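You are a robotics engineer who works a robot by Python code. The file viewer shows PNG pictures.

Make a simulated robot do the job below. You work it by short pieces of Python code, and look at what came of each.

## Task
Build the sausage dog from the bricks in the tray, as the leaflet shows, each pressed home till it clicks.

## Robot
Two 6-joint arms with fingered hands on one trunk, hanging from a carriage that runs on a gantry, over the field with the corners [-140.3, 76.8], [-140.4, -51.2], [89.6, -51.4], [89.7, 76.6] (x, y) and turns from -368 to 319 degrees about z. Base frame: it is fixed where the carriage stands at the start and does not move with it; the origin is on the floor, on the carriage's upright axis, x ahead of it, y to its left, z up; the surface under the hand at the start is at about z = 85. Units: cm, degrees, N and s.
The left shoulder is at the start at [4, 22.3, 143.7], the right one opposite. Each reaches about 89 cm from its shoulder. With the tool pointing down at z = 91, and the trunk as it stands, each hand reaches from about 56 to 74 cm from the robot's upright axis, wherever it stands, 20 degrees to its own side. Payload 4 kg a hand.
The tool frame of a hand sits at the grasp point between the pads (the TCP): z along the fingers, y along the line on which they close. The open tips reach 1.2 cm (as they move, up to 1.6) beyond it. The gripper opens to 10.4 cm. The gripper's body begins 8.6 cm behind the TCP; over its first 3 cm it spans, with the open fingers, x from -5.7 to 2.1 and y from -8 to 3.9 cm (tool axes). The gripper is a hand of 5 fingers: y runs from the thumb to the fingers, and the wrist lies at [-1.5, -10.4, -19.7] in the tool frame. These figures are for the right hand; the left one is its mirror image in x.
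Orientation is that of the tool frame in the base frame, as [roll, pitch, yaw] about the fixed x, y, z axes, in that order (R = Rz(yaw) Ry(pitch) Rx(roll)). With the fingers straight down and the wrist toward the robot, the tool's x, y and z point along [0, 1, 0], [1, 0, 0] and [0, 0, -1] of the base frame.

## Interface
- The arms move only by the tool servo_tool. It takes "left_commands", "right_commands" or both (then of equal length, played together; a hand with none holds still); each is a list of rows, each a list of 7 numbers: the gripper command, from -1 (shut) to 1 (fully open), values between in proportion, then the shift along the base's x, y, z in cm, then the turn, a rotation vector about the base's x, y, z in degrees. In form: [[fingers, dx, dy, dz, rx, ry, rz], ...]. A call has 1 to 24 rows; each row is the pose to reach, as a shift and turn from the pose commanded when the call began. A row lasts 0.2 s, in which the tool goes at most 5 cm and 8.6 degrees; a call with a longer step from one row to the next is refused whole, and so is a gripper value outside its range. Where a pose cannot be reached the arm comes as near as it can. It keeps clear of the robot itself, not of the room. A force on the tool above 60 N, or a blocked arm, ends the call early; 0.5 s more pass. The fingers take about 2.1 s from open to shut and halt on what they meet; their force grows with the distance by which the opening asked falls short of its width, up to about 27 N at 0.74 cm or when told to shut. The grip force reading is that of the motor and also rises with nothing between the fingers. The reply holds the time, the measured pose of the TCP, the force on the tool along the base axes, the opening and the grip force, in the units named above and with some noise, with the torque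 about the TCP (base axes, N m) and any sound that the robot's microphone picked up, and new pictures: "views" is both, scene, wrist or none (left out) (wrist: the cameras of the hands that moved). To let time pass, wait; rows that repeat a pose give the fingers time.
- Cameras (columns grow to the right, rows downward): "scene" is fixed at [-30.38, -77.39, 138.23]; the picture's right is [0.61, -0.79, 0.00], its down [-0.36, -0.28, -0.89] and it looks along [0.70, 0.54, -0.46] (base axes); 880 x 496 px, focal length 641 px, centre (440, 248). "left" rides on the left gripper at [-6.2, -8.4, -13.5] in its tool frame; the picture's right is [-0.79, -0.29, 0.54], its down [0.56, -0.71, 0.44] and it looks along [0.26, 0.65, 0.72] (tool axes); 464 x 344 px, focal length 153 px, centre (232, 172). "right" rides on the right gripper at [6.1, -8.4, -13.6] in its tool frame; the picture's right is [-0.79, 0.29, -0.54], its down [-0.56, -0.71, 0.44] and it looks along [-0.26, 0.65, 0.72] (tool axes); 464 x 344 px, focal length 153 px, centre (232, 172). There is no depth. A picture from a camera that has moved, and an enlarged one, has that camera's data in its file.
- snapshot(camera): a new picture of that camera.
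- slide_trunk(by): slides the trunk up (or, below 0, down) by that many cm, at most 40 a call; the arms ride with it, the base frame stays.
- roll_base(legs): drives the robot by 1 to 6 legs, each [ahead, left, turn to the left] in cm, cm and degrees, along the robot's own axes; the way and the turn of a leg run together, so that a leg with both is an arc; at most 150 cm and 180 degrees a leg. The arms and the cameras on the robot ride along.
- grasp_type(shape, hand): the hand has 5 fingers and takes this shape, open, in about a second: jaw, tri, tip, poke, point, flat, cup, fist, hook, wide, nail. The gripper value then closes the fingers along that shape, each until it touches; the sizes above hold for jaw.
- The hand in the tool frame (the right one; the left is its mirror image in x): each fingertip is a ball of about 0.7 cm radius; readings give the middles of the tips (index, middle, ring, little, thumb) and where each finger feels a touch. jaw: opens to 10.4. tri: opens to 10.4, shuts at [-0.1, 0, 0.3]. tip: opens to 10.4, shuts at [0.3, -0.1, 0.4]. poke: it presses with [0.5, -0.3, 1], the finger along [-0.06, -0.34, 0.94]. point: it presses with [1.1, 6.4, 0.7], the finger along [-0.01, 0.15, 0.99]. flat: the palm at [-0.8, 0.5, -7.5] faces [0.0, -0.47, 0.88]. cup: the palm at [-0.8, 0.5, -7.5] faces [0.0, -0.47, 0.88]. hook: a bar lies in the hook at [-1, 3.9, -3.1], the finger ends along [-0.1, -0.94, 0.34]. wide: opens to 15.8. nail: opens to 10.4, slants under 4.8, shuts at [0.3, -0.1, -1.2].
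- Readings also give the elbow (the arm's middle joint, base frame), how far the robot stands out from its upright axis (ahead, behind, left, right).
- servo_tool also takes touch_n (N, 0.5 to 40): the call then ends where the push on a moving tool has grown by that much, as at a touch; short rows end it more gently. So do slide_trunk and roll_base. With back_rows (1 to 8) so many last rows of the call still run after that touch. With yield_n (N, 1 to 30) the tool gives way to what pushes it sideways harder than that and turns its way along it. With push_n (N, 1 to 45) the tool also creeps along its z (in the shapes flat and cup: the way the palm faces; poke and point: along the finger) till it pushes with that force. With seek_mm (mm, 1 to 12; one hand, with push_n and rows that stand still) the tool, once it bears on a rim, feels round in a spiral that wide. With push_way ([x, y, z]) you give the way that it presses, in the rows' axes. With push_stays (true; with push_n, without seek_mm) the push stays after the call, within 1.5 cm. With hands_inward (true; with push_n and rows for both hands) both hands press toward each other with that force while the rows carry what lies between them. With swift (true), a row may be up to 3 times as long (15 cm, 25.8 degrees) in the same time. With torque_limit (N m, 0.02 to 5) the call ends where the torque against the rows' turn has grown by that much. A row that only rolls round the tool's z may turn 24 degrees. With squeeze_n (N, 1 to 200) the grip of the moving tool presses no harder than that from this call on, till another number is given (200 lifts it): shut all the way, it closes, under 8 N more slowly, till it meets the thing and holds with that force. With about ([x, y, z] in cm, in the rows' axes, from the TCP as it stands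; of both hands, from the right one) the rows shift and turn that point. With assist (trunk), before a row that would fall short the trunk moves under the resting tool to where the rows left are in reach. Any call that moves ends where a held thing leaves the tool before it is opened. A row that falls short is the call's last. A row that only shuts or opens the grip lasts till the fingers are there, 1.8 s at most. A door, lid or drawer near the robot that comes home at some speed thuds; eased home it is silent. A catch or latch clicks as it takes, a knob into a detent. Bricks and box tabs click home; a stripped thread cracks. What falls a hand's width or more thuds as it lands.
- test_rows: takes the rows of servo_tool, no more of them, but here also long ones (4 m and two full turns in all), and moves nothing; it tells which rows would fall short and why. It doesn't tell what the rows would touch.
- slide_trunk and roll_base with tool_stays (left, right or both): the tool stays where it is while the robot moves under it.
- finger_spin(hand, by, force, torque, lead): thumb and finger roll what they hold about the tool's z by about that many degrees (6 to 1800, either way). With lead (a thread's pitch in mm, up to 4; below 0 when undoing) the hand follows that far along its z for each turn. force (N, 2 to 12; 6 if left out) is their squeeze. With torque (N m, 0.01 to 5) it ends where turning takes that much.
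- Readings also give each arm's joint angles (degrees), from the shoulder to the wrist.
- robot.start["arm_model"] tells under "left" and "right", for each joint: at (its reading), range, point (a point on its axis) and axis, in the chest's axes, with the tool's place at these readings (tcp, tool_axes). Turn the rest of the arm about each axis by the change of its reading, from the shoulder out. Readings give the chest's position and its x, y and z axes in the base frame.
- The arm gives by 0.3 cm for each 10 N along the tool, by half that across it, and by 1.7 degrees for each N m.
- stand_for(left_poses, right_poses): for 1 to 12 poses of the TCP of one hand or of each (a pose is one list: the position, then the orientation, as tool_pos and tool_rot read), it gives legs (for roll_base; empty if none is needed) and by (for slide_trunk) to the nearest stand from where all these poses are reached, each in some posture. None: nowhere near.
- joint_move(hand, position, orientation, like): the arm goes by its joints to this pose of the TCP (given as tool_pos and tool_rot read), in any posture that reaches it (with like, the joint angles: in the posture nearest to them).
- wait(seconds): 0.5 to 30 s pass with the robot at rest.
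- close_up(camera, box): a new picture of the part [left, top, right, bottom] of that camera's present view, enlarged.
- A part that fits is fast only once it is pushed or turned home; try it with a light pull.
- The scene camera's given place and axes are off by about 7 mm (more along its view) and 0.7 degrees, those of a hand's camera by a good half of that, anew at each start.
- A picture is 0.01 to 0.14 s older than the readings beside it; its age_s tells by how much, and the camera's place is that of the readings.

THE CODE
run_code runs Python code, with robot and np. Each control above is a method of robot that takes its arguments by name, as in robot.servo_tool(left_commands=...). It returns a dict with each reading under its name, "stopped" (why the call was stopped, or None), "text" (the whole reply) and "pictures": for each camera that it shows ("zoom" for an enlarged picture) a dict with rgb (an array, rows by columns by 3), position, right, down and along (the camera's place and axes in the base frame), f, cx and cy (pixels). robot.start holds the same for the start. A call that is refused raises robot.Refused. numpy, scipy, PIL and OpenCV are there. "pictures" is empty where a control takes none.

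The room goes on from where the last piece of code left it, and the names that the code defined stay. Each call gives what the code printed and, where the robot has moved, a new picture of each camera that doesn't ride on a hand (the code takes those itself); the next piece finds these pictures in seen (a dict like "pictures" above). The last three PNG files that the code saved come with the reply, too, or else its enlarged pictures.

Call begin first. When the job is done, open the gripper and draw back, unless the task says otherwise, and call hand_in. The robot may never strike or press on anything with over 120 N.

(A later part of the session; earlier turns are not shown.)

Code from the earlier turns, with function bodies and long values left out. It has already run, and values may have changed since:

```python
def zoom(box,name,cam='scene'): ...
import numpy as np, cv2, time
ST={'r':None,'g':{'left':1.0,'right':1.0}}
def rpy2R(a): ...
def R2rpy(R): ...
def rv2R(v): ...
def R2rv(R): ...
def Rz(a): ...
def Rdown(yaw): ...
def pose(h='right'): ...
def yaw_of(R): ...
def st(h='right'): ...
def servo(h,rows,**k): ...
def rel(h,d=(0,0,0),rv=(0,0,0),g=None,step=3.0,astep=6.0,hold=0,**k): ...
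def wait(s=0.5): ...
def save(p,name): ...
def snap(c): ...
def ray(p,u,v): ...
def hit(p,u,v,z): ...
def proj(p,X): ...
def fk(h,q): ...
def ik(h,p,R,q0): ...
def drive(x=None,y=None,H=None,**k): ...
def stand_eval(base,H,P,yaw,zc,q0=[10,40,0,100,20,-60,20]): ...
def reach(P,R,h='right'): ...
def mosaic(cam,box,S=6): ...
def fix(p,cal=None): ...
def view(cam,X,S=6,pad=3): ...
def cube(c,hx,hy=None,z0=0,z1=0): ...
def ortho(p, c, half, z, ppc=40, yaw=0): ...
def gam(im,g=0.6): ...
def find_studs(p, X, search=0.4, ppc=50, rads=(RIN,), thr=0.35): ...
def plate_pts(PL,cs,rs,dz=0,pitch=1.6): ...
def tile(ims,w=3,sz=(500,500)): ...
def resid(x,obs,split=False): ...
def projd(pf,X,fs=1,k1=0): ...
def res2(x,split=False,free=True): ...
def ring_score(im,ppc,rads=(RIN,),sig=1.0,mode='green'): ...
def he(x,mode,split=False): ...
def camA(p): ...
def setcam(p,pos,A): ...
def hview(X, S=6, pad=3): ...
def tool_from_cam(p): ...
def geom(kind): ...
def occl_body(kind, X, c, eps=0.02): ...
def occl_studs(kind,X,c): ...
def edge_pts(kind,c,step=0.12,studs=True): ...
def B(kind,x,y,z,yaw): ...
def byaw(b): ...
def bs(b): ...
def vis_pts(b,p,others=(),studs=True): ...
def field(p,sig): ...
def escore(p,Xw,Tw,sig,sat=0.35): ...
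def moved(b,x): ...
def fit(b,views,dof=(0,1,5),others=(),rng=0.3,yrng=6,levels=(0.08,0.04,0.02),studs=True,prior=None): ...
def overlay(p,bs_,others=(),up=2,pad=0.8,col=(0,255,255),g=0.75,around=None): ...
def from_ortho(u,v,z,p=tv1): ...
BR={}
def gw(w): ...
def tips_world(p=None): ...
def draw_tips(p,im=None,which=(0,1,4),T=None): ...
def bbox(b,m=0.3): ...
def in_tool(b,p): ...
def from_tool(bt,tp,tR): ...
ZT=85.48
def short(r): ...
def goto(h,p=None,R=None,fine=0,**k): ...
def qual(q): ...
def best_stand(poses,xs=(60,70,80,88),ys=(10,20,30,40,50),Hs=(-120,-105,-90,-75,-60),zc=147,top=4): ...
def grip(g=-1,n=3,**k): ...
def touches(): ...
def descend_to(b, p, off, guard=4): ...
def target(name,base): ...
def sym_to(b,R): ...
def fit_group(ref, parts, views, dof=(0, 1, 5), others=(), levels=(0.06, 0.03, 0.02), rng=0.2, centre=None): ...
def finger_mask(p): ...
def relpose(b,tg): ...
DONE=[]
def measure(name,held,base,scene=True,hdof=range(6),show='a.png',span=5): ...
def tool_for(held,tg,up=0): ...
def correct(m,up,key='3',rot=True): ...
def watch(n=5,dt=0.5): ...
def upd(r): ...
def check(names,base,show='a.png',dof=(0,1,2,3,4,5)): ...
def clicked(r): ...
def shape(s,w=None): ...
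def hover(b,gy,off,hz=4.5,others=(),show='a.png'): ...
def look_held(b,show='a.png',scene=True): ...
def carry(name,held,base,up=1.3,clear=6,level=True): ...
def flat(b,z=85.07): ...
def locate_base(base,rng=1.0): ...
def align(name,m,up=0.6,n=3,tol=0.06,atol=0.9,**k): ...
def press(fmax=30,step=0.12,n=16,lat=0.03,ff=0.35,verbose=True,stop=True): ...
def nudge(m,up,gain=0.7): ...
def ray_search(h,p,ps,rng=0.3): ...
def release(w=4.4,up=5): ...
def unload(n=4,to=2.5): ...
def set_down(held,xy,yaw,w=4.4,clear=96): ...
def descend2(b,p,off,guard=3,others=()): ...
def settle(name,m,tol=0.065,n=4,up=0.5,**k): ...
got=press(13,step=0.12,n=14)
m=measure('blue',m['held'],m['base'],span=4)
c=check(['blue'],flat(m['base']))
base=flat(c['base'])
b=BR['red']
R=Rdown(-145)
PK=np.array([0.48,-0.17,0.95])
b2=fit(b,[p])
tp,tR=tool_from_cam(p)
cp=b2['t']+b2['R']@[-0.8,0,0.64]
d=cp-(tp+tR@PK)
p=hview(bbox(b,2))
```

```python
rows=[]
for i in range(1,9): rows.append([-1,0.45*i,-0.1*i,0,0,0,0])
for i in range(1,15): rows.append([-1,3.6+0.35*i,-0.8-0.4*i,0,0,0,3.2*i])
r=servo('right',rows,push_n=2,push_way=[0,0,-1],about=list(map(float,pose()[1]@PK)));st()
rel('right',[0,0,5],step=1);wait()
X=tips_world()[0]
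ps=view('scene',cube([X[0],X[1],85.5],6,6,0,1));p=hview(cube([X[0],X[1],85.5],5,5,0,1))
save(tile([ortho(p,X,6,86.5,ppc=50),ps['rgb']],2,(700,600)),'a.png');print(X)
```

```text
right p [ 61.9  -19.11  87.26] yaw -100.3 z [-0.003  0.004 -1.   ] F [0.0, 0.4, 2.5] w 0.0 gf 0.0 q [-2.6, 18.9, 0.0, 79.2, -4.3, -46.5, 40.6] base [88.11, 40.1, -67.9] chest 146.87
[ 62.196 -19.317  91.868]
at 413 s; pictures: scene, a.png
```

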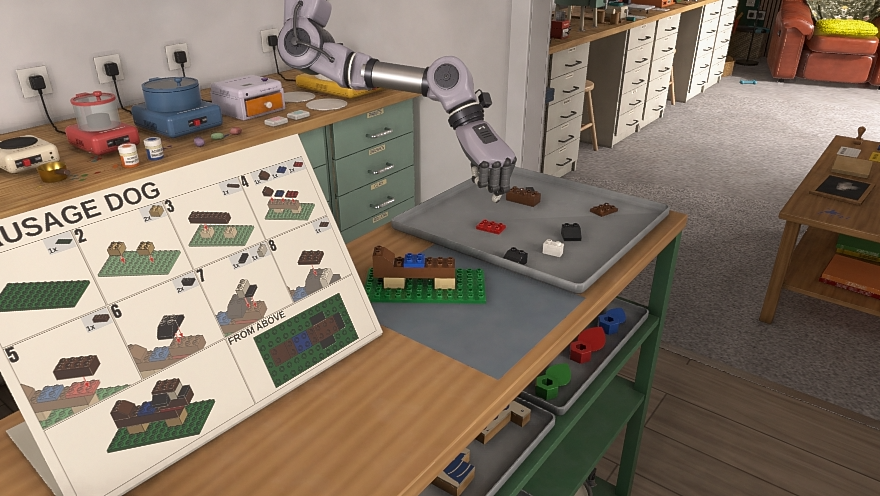

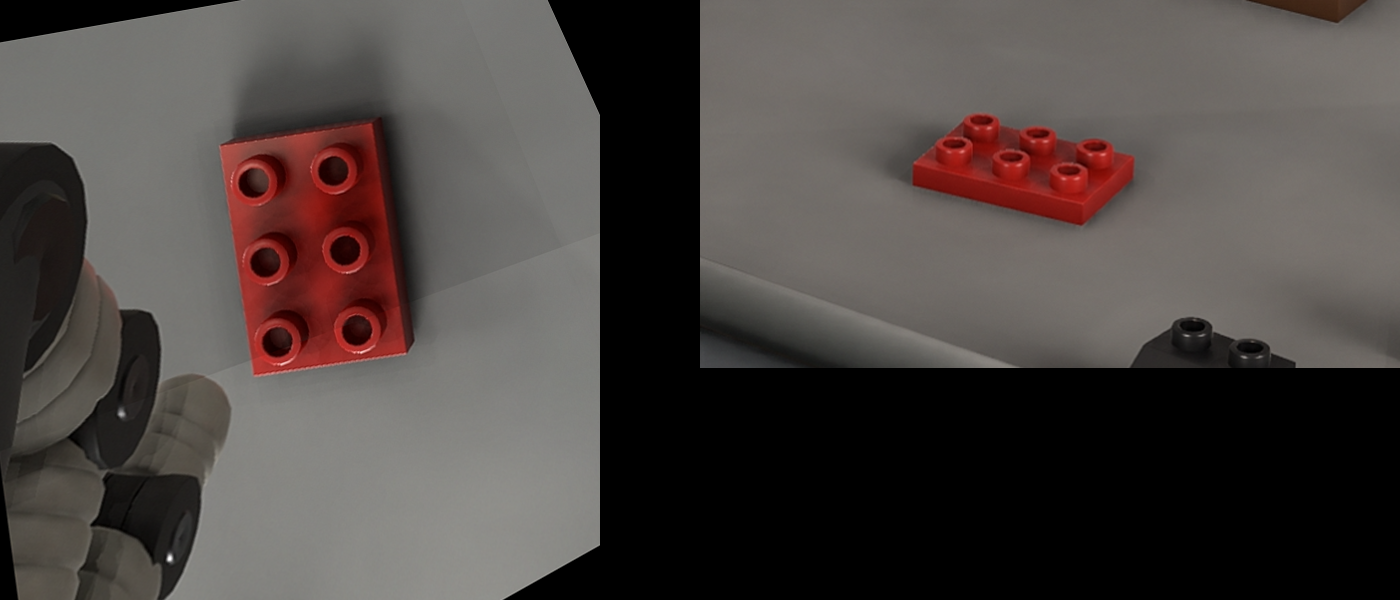

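```python
src=r'''
def nail_down(b,gy,ox,others=()):
    b2,p=hover(b,gy,[ox,-0.03,0],hz=2.2,show=None);b2=flat(b2,ZT)
    dy=(byaw(in_tool(b2,p))+45)%90-45
    if abs(dy)>1.0:
        rel('right',rv=[0,0,-dy]);wait();p=hview(bbox(b2,1));p['mask']=finger_mask(p);b2=fit(b2,[p],rng=0.2,yrng=0)
    descend_to(b2,p,[ox,-0.03,0.3],guard=2);wait()
    p=hview(bbox(b2,1));p['mask']=finger_mask(p);b3=fit(b2,[p],rng=0.2,yrng=0);print(bs(in_tool(b3,p)))
    tp,tR=tool_from_cam(p);d=b3['t']-(tp+tR@[ox,-0.03,0]);rel('right',[d[0]*.7,d[1]*.7,0])
    rel('right',[0,0,-1.1],step=0.07,touch_n=2);wait();st()
    p=hview(bbox(b3,2));p['mask']=finger_mask(p);b3=fit(b3,[p],rng=0.2,yrng=0);print(bs(in_tool(b3,p)));save(overlay(p,b3,pad=2),'a.png')
    return b3
def nail_close(b3,sq=5):
    g0=ST['g']['right']
    servo('right',[[g0,0,0,0,0,0,0]]*4,push_n=3);print(touches())
    r=servo('right',[[-1,0,0,0,0,0,0]]*4,push_n=3,squeeze_n=sq);st();print(touches(),r['right_fingertips'])
    rel('right',[0,0,1.6],step=0.8);wait(1.0);st()
    return look_held(dict(b3,t=b3['t']+[0,0,1.3]),'b.png')
'''
open('lib2.py','a').write(src);exec(src)
b=fit(B('p23',62.3,-18.45,ZT,-81.5),[p]);print(bs(b),b['score'])
r=goto('right',[62,-19,98],Rdown(-135));shape('nail',4.3)
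b3=nail_down(b,byaw(b)-90,1.0)
```

```text
p23 t=[ 62.323 -18.434  85.48 ] yaw=-81.50 up=[0. 0. 1.] 0.7017822476883382
p23 t=[ 62.302 -18.407  85.624] yaw=-81.55 up=[0. 0. 1.] 0.69 | in tool p23 t=[1.066 0.041 2.085] yaw=0.21 up=[-0.002 -0.001 -1.   ]
p23 t=[0.988 0.003 0.337] yaw=0.05 up=[-0.003  0.    -1.   ]
STOPPED: stopped in row 14 (right hand): the force on the tool changed by as much as was asked; the commanded pose now lies on the row's line, as far along as the tool got
right p [ 61.92 -17.36  85.18] yaw -171.3 z [ 0.  0. -1.] F [0.39, 0.25, 0.82] w 4.12 gf 0.1 q [14.3, 8.4, 0.0, 55.4, -28.7, -79.2, 108.8] base [88.11, 40.1, -67.9] chest 146.87
p23 t=[ 1.014 -0.064 -0.271] yaw=0.08 up=[-0.001  0.    -1.   ]
at 428 s; pictures: scene, a.png
```

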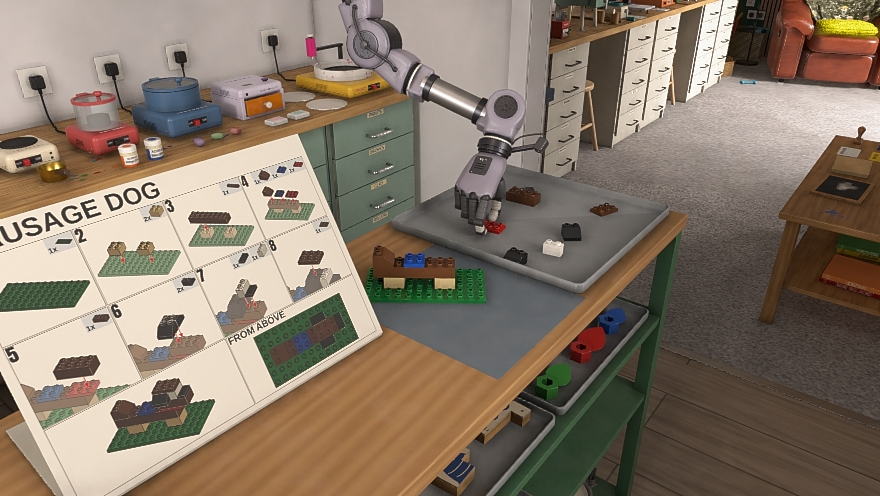

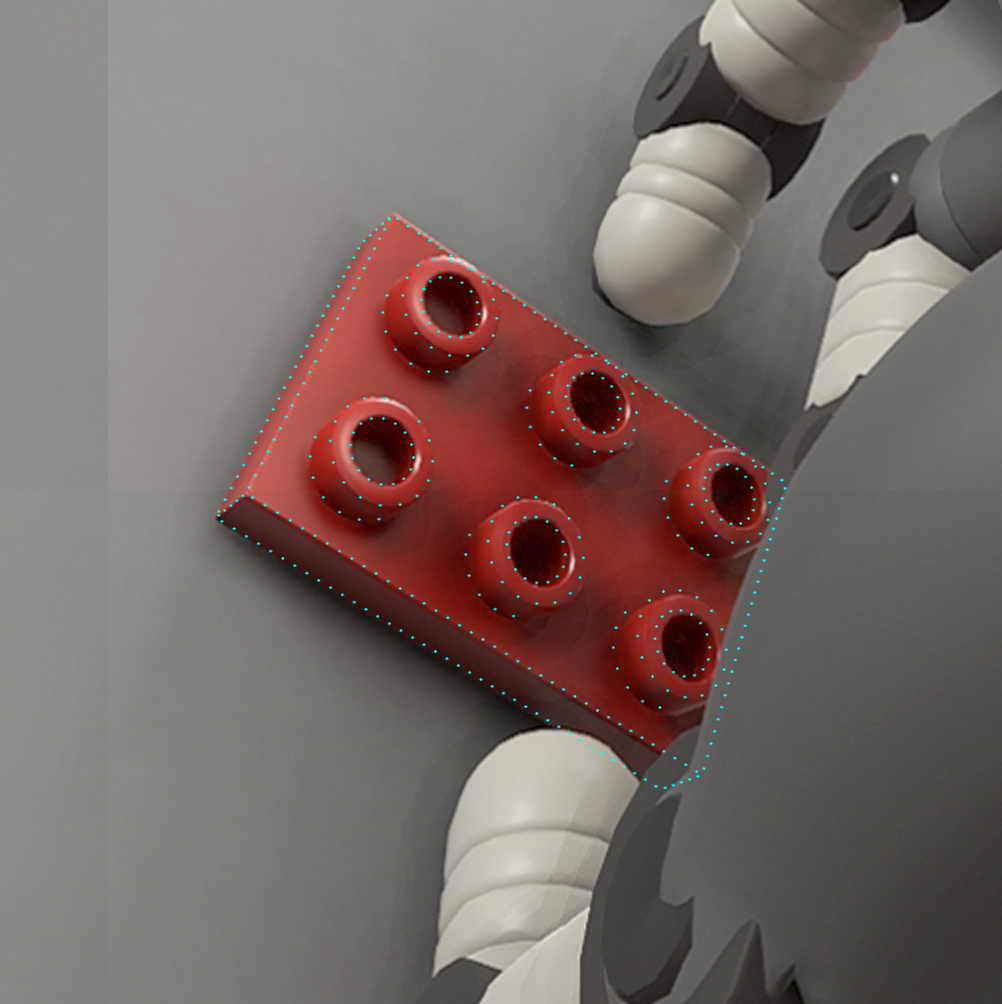

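```python
held=nail_close(b3)
```

```text
['right_touch: [[1.18, 2.39, -0.49], -, -, -, [0.54, -2.47, -0.48]]']
right p [ 61.96 -17.38  84.95] yaw -171.3 z [-0.     0.002 -1.   ] F [0.18, 0.04, 2.08] w 2.94 gf 4.9 q [14.4, 8.3, 0.0, 54.9, -28.7, -78.9, 108.9] base [88.11, 40.1, -67.9] chest 146.87
['right_touch: [[0.78, 1.51, -0.99], -, -, -, [0.06, -1.71, -1.01]]'] [[0.84, 1.97, -1.3], [-0.98, -0.41, -4.93], [-2.55, -0.62, -5.88], [-4.13, -0.98, -6.36], [0.12, -2.37, -1.46]]
right p [ 61.99 -17.28  86.29] yaw -171.3 z [-0.     0.002 -1.   ] F [0.19, 0.01, 0.21] w 2.6 gf 4.7 q [13.4, 8.6, 0.0, 59.3, -28.2, -81.8, 107.3] base [88.11, 40.1, -67.9] chest 146.87
held p23 t=[ 1.043 -0.291 -0.195] yaw=-7.55 up=[ 0.074  0.024 -0.997] 0.70 world p23 t=[ 62.499 -18.269  86.541] yaw=-73.78 up=[-0.013 -0.079  0.997]
2.6 [[0.79, 1.88, -1.19], [-0.97, -0.31, -5.69], [-2.66, -0.52, -6.37], [-4.27, -0.78, -6.84], [0.05, -2.2, -1.32]] ['right_touch: [[0.41, 1.46, -0.6], -, -, -, [-0.29, -1.64, -0.73]]']
at 433 s; pictures: scene, b.png
```

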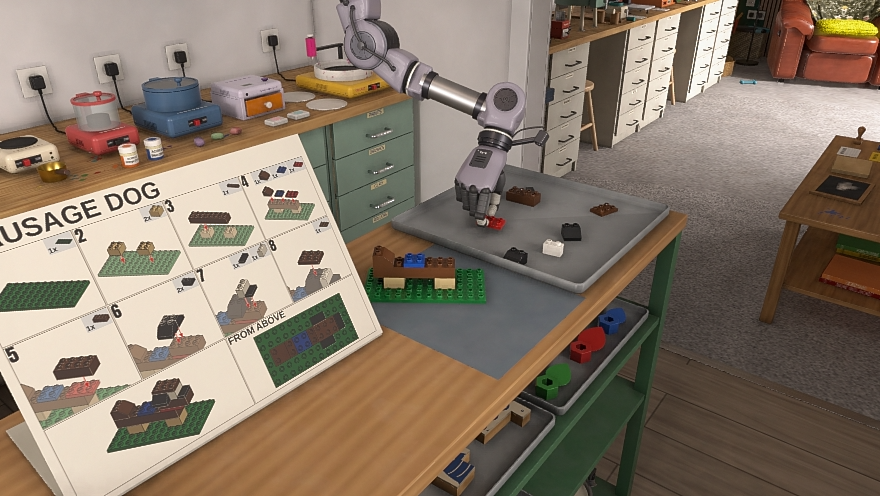

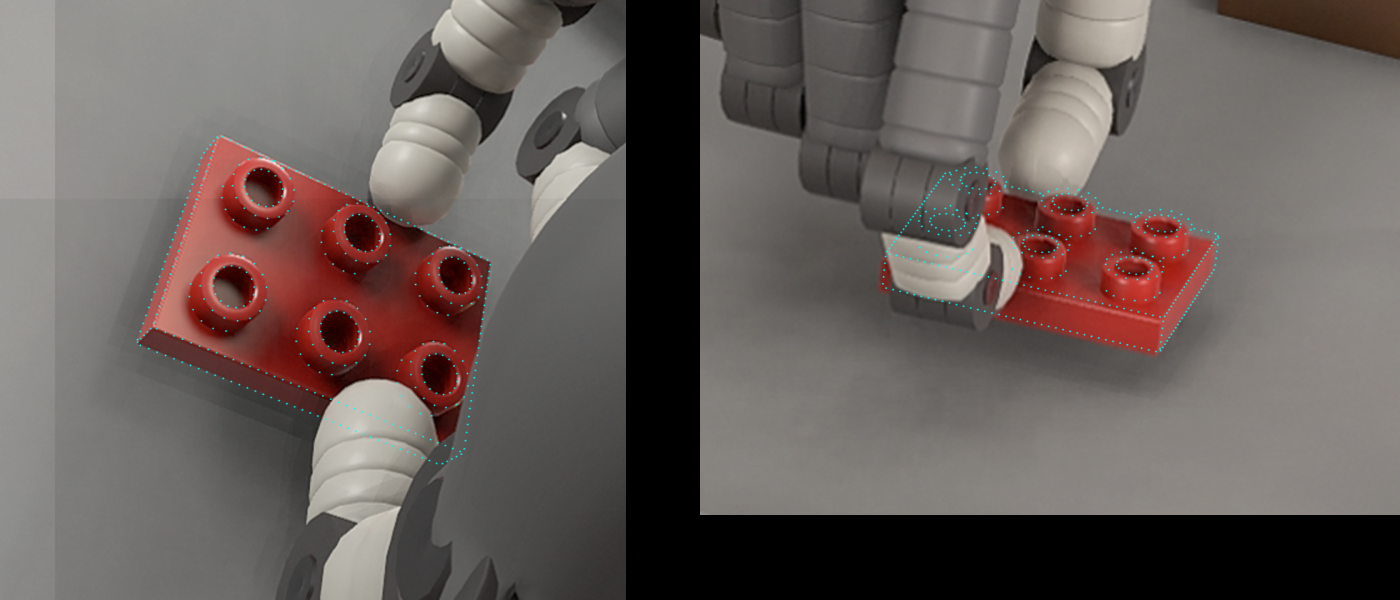

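```python
rel('right',[0,0,8],step=1.5)
base=locate_base(base,0.3)
carry('red',held,base,up=1.5,clear=6)
m=measure('red',held,base,span=4,show=None)
m,ok=settle('red',m,tol=0.04,span=4,up=0.5,n=6);print(ok)
m=measure('red',m['held'],m['base'],span=4)
```

```text
scene base base t=[ 38.806 -21.334  85.07 ] yaw=-53.82 up=[0. 0. 1.] 0.66
to [ 40.415 -23.805  90.785] -151.35606072978732 (array([  8.,  34.,   0.,  56.,  -4., -55.,  85.]), 0.0, 54, array([ 54.,  14., 119.]), array([ 49., -16., 110.]))
hand cam: base base t=[ 38.773 -21.417  85.151] yaw=-53.70 up=[-0.001  0.     1.   ] 0.70 
   held in tool p23 t=[ 1.056 -0.334 -0.225] yaw=-7.88 up=[ 0.079  0.022 -0.997] 0.73 
   OFFSET [ 0.018 -0.031  1.436] ROT [0.037 0.448 0.676]
   both cams OFFSET [ 0.004 -0.065  1.394] ROT [-0.853  0.525  0.708] 0.66
hand cam: base base t=[ 38.906 -21.237  85.152] yaw=-53.64 up=[-0.  0.  1.] 0.72 
   held in tool p23 t=[ 1.06  -0.341 -0.234] yaw=-7.96 up=[ 0.076  0.02  -0.997] 0.73 
   OFFSET [0.037 0.027 0.587] ROT [ 0.754 -0.203 -0.244]
   both cams OFFSET [ 0.016 -0.012  0.533] ROT [ 0.013  0.09  -0.37 ] 0.67
True
hand cam: base base t=[ 38.907 -21.238  85.156] yaw=-53.64 up=[-0.  0.  1.] 0.72 
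   held in tool p23 t=[ 1.056 -0.333 -0.219] yaw=-7.92 up=[ 0.08   0.019 -0.997] 0.74 
   OFFSET [0.03  0.018 0.568] ROT [ 0.733 -0.031 -0.289]
   both cams OFFSET [ 0.016 -0.01   0.534] ROT [ 0.046  0.053 -0.33 ] 0.67
at 441 s; pictures: scene, a.png
```

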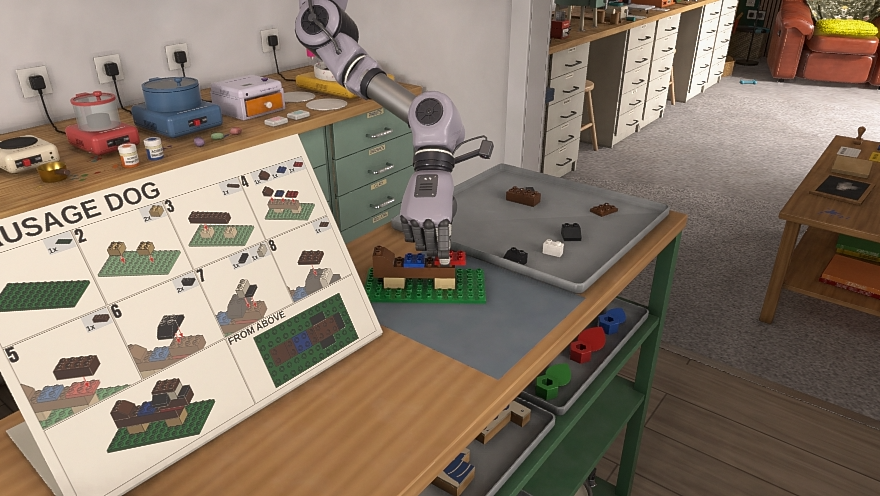

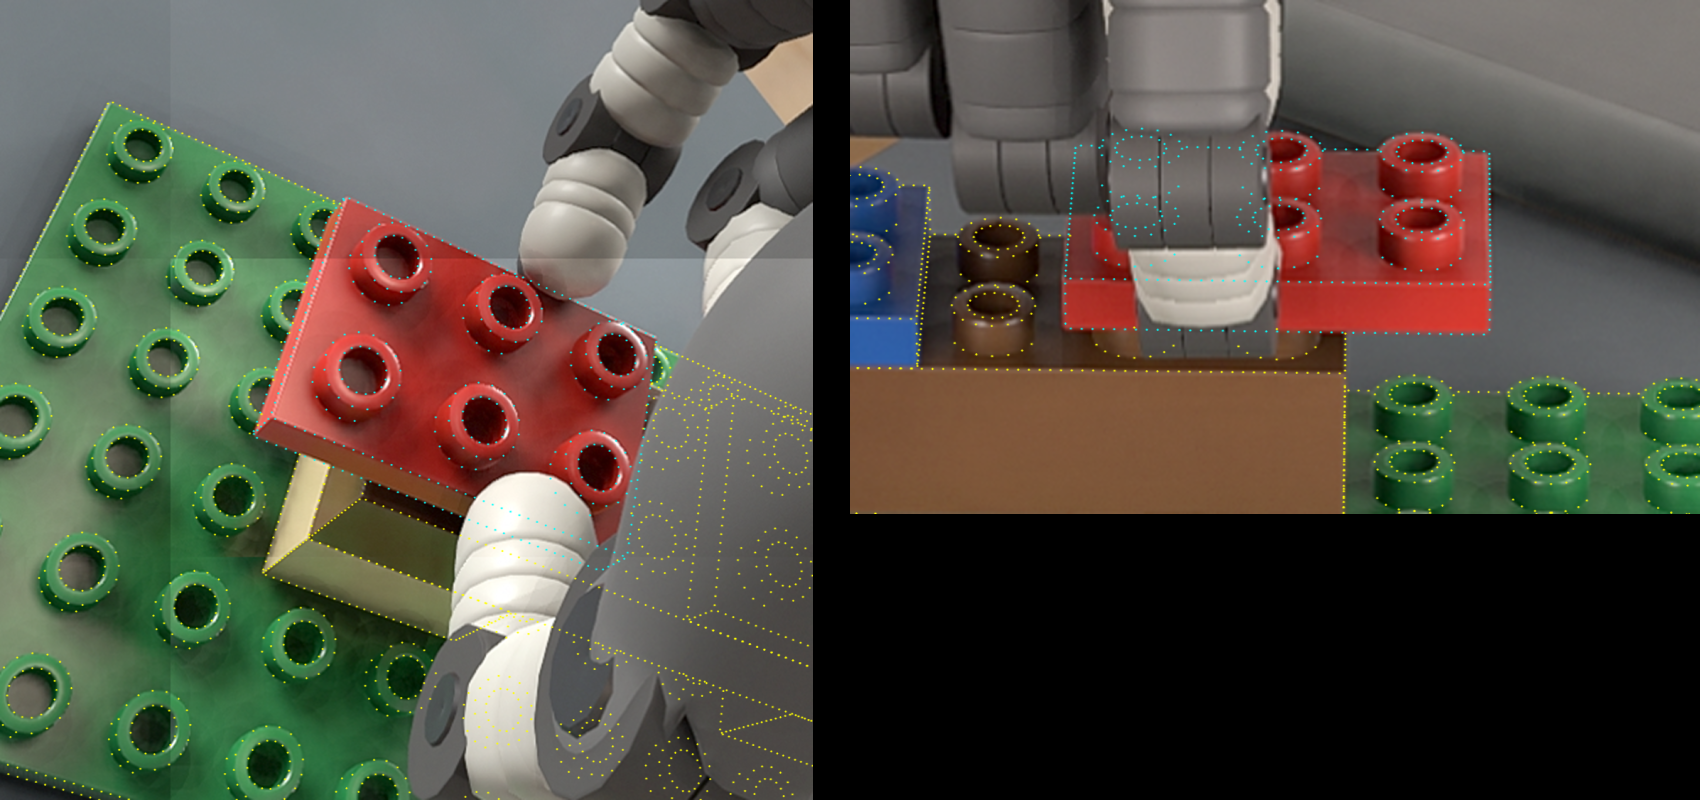

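```python
src=r'''
def seat(name,m,fmax,sq=None,**k):
    press(2.5,step=0.09,n=7,ff=0);m=measure(name,m['held'],m['base'],show=None,**k);got=False
    if np.abs(m['d3'][:2]).max()<0.07 and m['d3'][2]<0.4:
        if sq:grip(-1,squeeze_n=sq)
        got=press(fmax,step=0.12,n=16);print('click',got,touches())
    else:print('NOT in the lead-in')
    return measure(name,m['held'],m['base'],**k),got
'''
open('lib2.py','a').write(src);exec(src)
m,got=seat('red',m,14,sq=9,span=4)
```

```text
[40.5, -23.99, 89.74] [0.04 0.2  0.43] 2.59
   [40.58, -23.75, 89.71] [-0.29 -0.18  0.11] 2.59
   [40.57, -23.79, 89.73] [0.67 0.09 1.93] 2.6
   [40.55, -23.82, 89.69] [0.81 1.47 4.6 ] 2.62
hand cam: base base t=[ 38.887 -21.373  85.16 ] yaw=-53.73 up=[ 0.    -0.001  1.   ] 0.72 
   held in tool p23 t=[ 1.049 -0.338 -0.249] yaw=-7.97 up=[ 0.076  0.019 -0.997] 0.73 
   OFFSET [0.028 0.041 0.368] ROT [ 0.688 -0.288 -0.206]
   both cams OFFSET [0.016 0.017 0.337] ROT [ 0.009 -0.198 -0.156] 0.67
   [40.53, -23.83, 89.69] [-0.5  -1.41  5.05] 2.6
   [40.42, -23.94, 89.71] [-0.8  -0.99  6.59] 2.62
   [40.41, -24.01, 89.53] [-0.13 -0.11  7.94] 2.67
   [40.35, -24.12, 89.41] [0.43 0.92 9.45] 2.66
   [40.35, -24.12, 89.4] [ 1.02 -0.04  9.18] 2.66
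   [40.38, -24.1, 89.37] [ 0.69 -0.59 10.5 ] 2.7
  >> heard: click
   [40.25, -23.86, 89.27] [ 0.55 -0.21 11.28] 2.75
click True ['right_touch: [[0.4, 1.44, -0.7], -, -, -, [-0.13, -1.6, -0.85]]']
hand cam: base base t=[ 38.768 -21.398  85.211] yaw=-53.76 up=[ 0.001 -0.001  1.   ] 0.70 
   held in tool p23 t=[ 1.066 -0.305 -0.314] yaw=-7.90 up=[ 0.084  0.02  -0.996] 0.73 
   OFFSET [0.022 0.028 0.032] ROT [ 0.718 -0.115 -0.169]
   both cams OFFSET [0.008 0.008 0.014] ROT [ 0.164  0.296 -0.24 ] 0.66
at 452 s; pictures: scene, a.png
```

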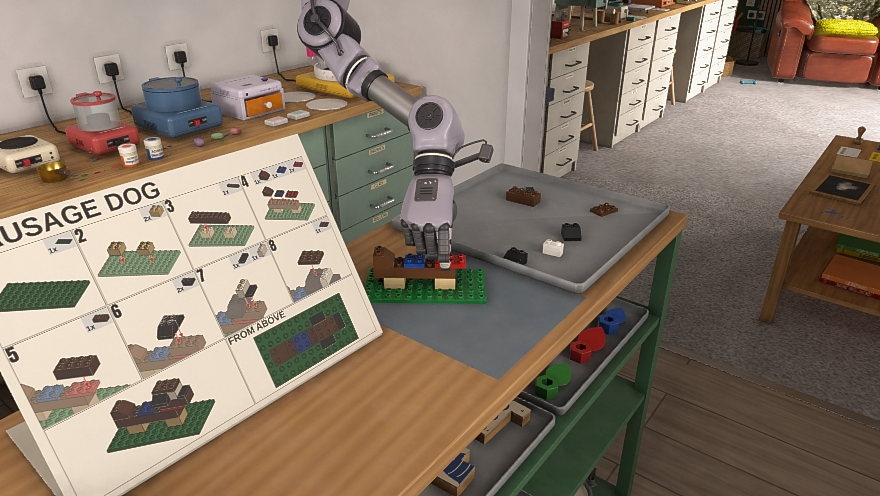

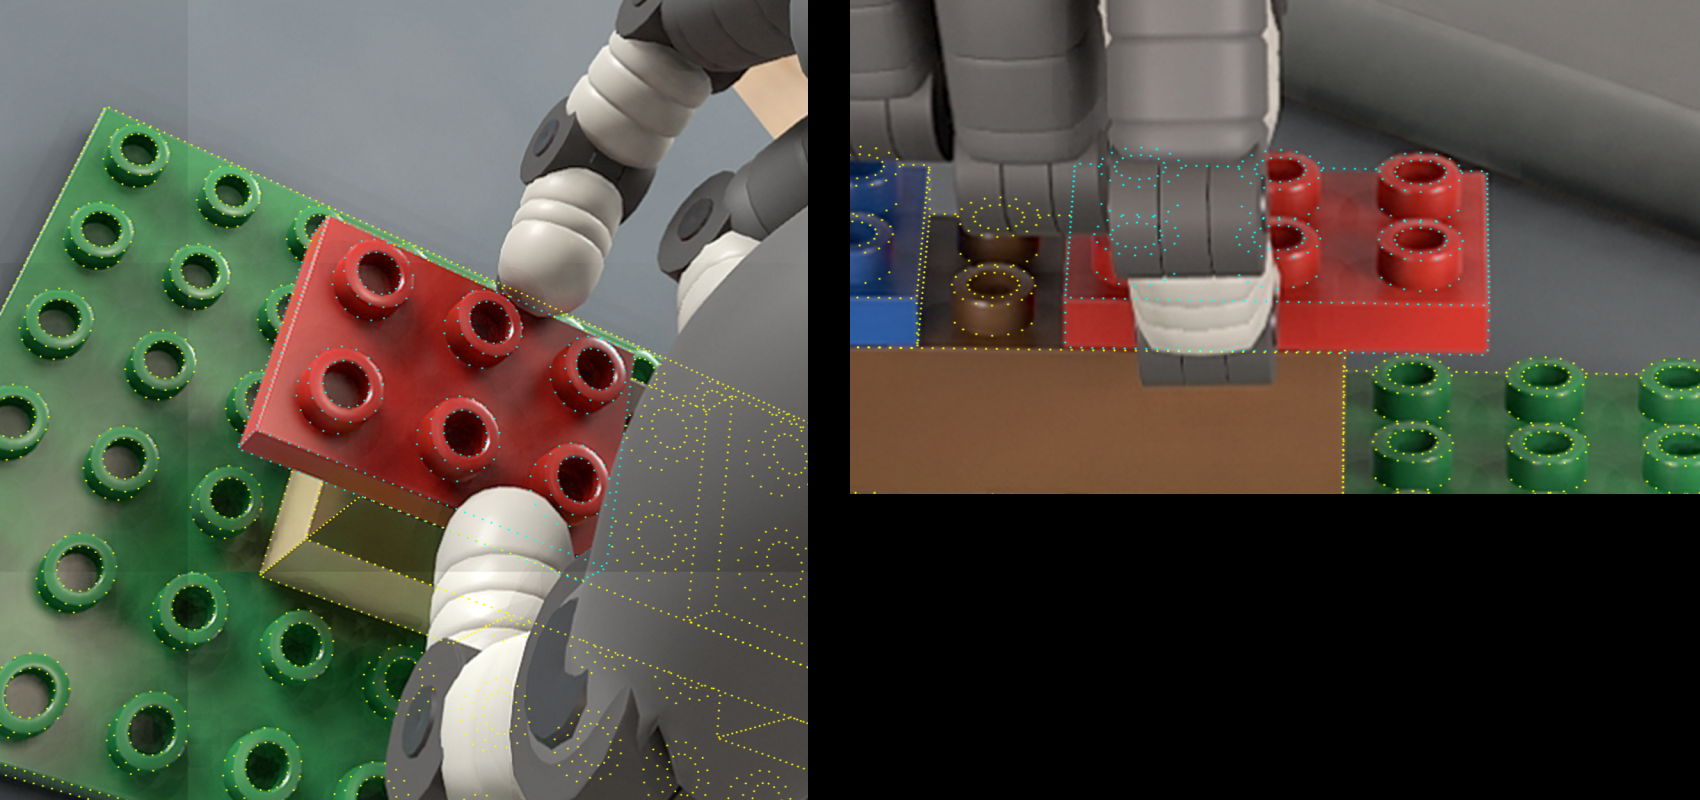

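```python
release(w=4.2,up=7)
c=check(['red'],flat(m['base']));DONE.append('red');base=flat(c['base'])
b=BR['head']
for gy in [byaw(b)-90,byaw(b)+90]:
    PS=[(b['t']+[0,0,1.9],gy),(b['t']+[0,0,10],gy)];print(gy)
    for x in best_stand(PS,xs=(70,80,88),ys=(20,30,40),Hs=(-68,-55,-45,-35),top=3):print(x)
```

```text
base base t=[ 38.942 -21.309  85.203] yaw=-53.83 up=[0.002 0.001 1.   ] 0.64
red OFFSET [ 0.006 -0.01   0.016] ROT [-0.334  0.092 -0.025] 0.70
-175.9473854215895
(np.float64(3.0), 88, 40, -55, [array([ 12.,   4.,   0.,  64., -28., -95., 121.]), array([  11.,    5.,    0.,   81.,  -28., -109.,  114.])])
(np.float64(-2.0), 70, 40, -45, [array([ 25.,  -2.,   0.,  46., -28., -97., 135.]), array([  22.,   -2.,    0.,   66.,  -31., -112.,  127.])])
(np.float64(-3.0), 80, 40, -55, [array([ 21.,  -3.,   0.,  52., -33., -95., 126.]), array([  19.,   -3.,    0.,   71.,  -35., -108.,  117.])])
4.052614578410498
(np.float64(30.0), 88, 40, -55, [array([  1.,  33.,   0.,  78.,  69., -68., -76.]), array([ -5.,  42.,   0.,  95.,  74., -69., -62.])])
(np.float64(24.0), 80, 40, -45, [array([ -7.,  36.,   0.,  85.,  70., -59., -65.]), array([-14.,  47.,   0., 101.,  73., -57., -50.])])
(np.float64(23.0), 80, 40, -55, [array([  7.,  23.,   0.,  77.,  57., -71., -71.]), array([  4.,  29.,   0.,  94.,  60., -77., -58.])])
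at 458 s; pictures: scene, a.png
```

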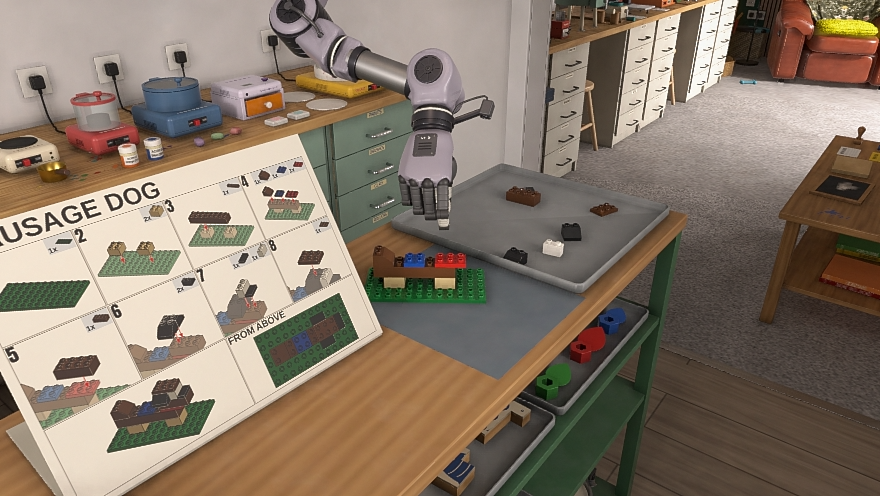

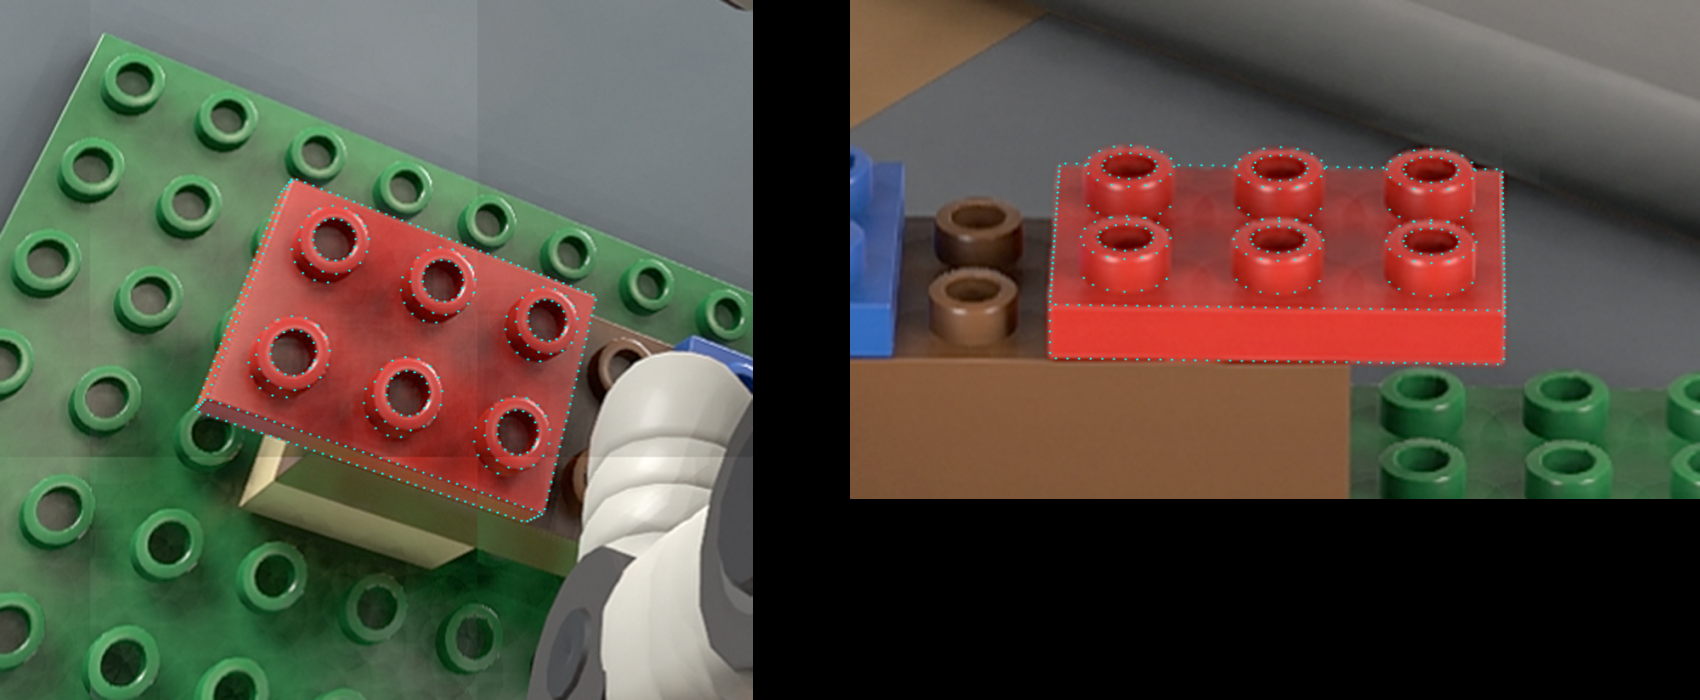

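```python
r=goto('right',[47,-22,100],Rdown(-145));r=goto('right',[58,-18,100],Rdown(-100));shape('tri',4.1)
r=drive(88,40,-55);st()
gy=byaw(b)+90;off=[0.8,-0.08,1.9]
r=goto('right',[76,-17,98],Rdown(-45))
b2,p=hover(b,gy,off);st()
```

```text
right p [ 71.75 -22.94  99.95] yaw -87.6 z [-0.002 -0.    -1.   ] F [0.1, 0.2, -0.6] w 4.02 gf 0.1 q [-12.7, 36.5, 0.0, 106.1, 8.8, -63.8, 48.1] base [88.13, 39.77, -55.2] chest 146.88
b24 t=[ 77.223 -16.473  85.496] yaw=-86.05 up=[0. 0. 1.] 0.64 | in tool b24 t=[ 0.789 -0.142  4.489] yaw=179.90 up=[-0.001  0.001 -1.   ]
right p [ 77.34 -17.31  89.94] yaw 3.9 z [ 0.002 -0.002 -1.   ] F [-0.2, -0.13, 0.07] w 4.02 gf 0.1 q [-0.2, 35.4, 0.0, 83.4, 70.5, -69.4, -71.1] base [88.14, 39.77, -55.2] chest 146.88
at 472 s; pictures: scene, a.png
```

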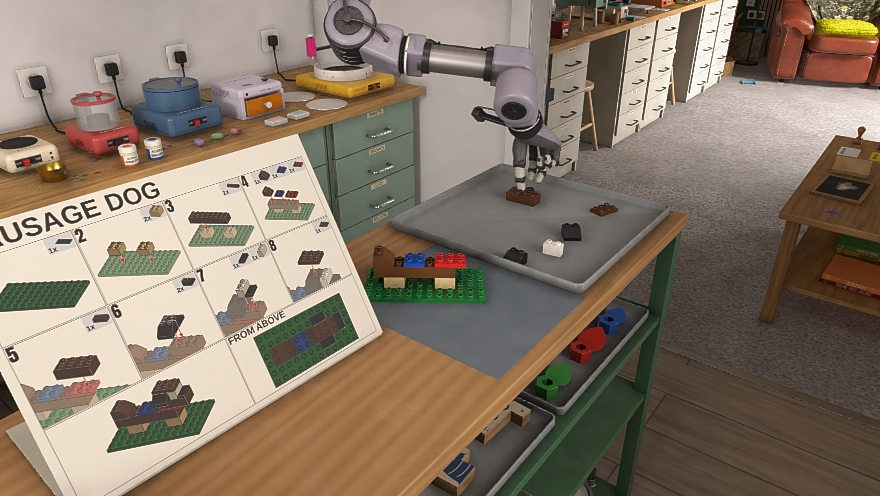

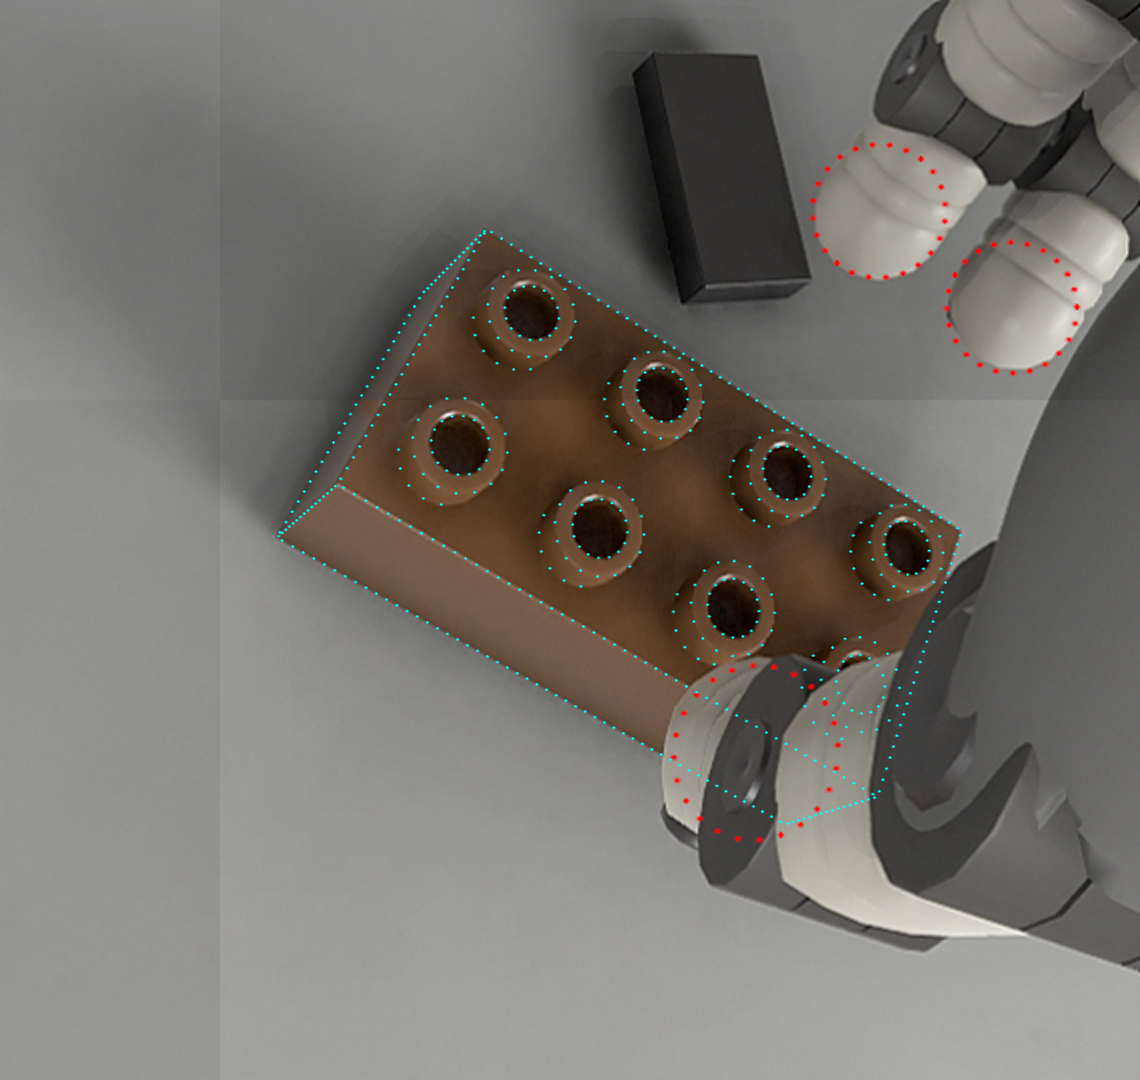

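```python
b2=descend2(b2,p,[0.8,-0.08,1.85],guard=2);r=grip(-1,squeeze_n=21);st()
rel('right',[0,0,1.5],step=0.7);wait()
held=look_held(dict(b2,t=b2['t']+[0,0,1.5]),'b.png')
r=goto('right',[77,-17,98]);r=goto('right',[72,-22,100],Rdown(-70));r=goto('right',[70,-24,101],Rdown(-128))
r=drive(88,40,-68);st()
base=locate_base(base,0.3)
carry('head',held,base,up=1.3,clear=6)
m=measure('head',held,base,span=4)
```

```text
low b24 t=[0.755 0.052 2.598] yaw=179.84 up=[-0.002  0.002 -1.   ] 0.62
right p [ 77.13 -17.34  87.17] yaw 3.9 z [ 0.002 -0.002 -1.   ] F [0.51, 0.29, 0.08] w 4.02 gf 0.0 q [2.2, 32.7, 0.0, 76.4, 69.5, -68.6, -76.4] base [88.14, 39.77, -55.2] chest 146.88
right p [ 77.13 -17.34  87.17] yaw 3.9 z [ 0.002 -0.002 -1.   ] F [0.11, 0.15, 0.29] w 2.56 gf 21.6 q [2.2, 32.7, 0.0, 76.4, 69.5, -68.6, -76.4] base [88.14, 39.77, -55.2] chest 146.88
held b24 t=[ 0.848 -0.038  1.577] yaw=179.31 up=[ 0.003  0.014 -1.   ] 0.62 world b24 t=[ 77.184 -16.383  87.224] yaw=-85.40 up=[0.012 0.006 1.   ]
2.53 [[0.73, 2.02, 0.4], [-1.03, 2.11, 0.43], [-2.75, -0.52, -6.56], [-4.27, -0.66, -7.11], [0.02, -1.99, 0.25]] ['right_touch: [[0.66, 1.57, 0.41], [-1.0, 1.61, 0.33], -, -, [-0.01, -1.57, 0.29]]']
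right p [ 56.25 -18.67 100.91] yaw -140.7 z [-0.006  0.002 -1.   ] F [0.3, 0.3, -0.5] w 2.45 gf 21.1 q [0.0, 25.6, 0.0, 98.1, -10.4, -87.8, 74.4] base [88.34, 40.01, -68.0] chest 146.88
scene base base t=[ 38.896 -21.311  85.07 ] yaw=-53.91 up=[0. 0. 1.] 0.66
to [ 41.216 -24.504  93.065] -144.6069957800945 (array([  9.,  35.,   0.,  61.,  -2., -59.,  75.]), 0.0, 56, array([ 53.,  14., 120.]), array([ 49., -17., 113.]))
hand cam: base base t=[ 39.    -21.292  85.234] yaw=-53.79 up=[-0.001 -0.     1.   ] 0.74 
   held in tool b24 t=[0.85  0.014 1.646] yaw=-0.23 up=[-0.001  0.018 -1.   ] 0.67 
   OFFSET [ 0.062 -0.173  1.184] ROT [ 0.227 -0.272 -0.706]
   both cams OFFSET [ 0.072 -0.138  1.268] ROT [-0.264 -0.065 -0.853] 0.63
at 494 s; pictures: scene, b.png, a.png
```

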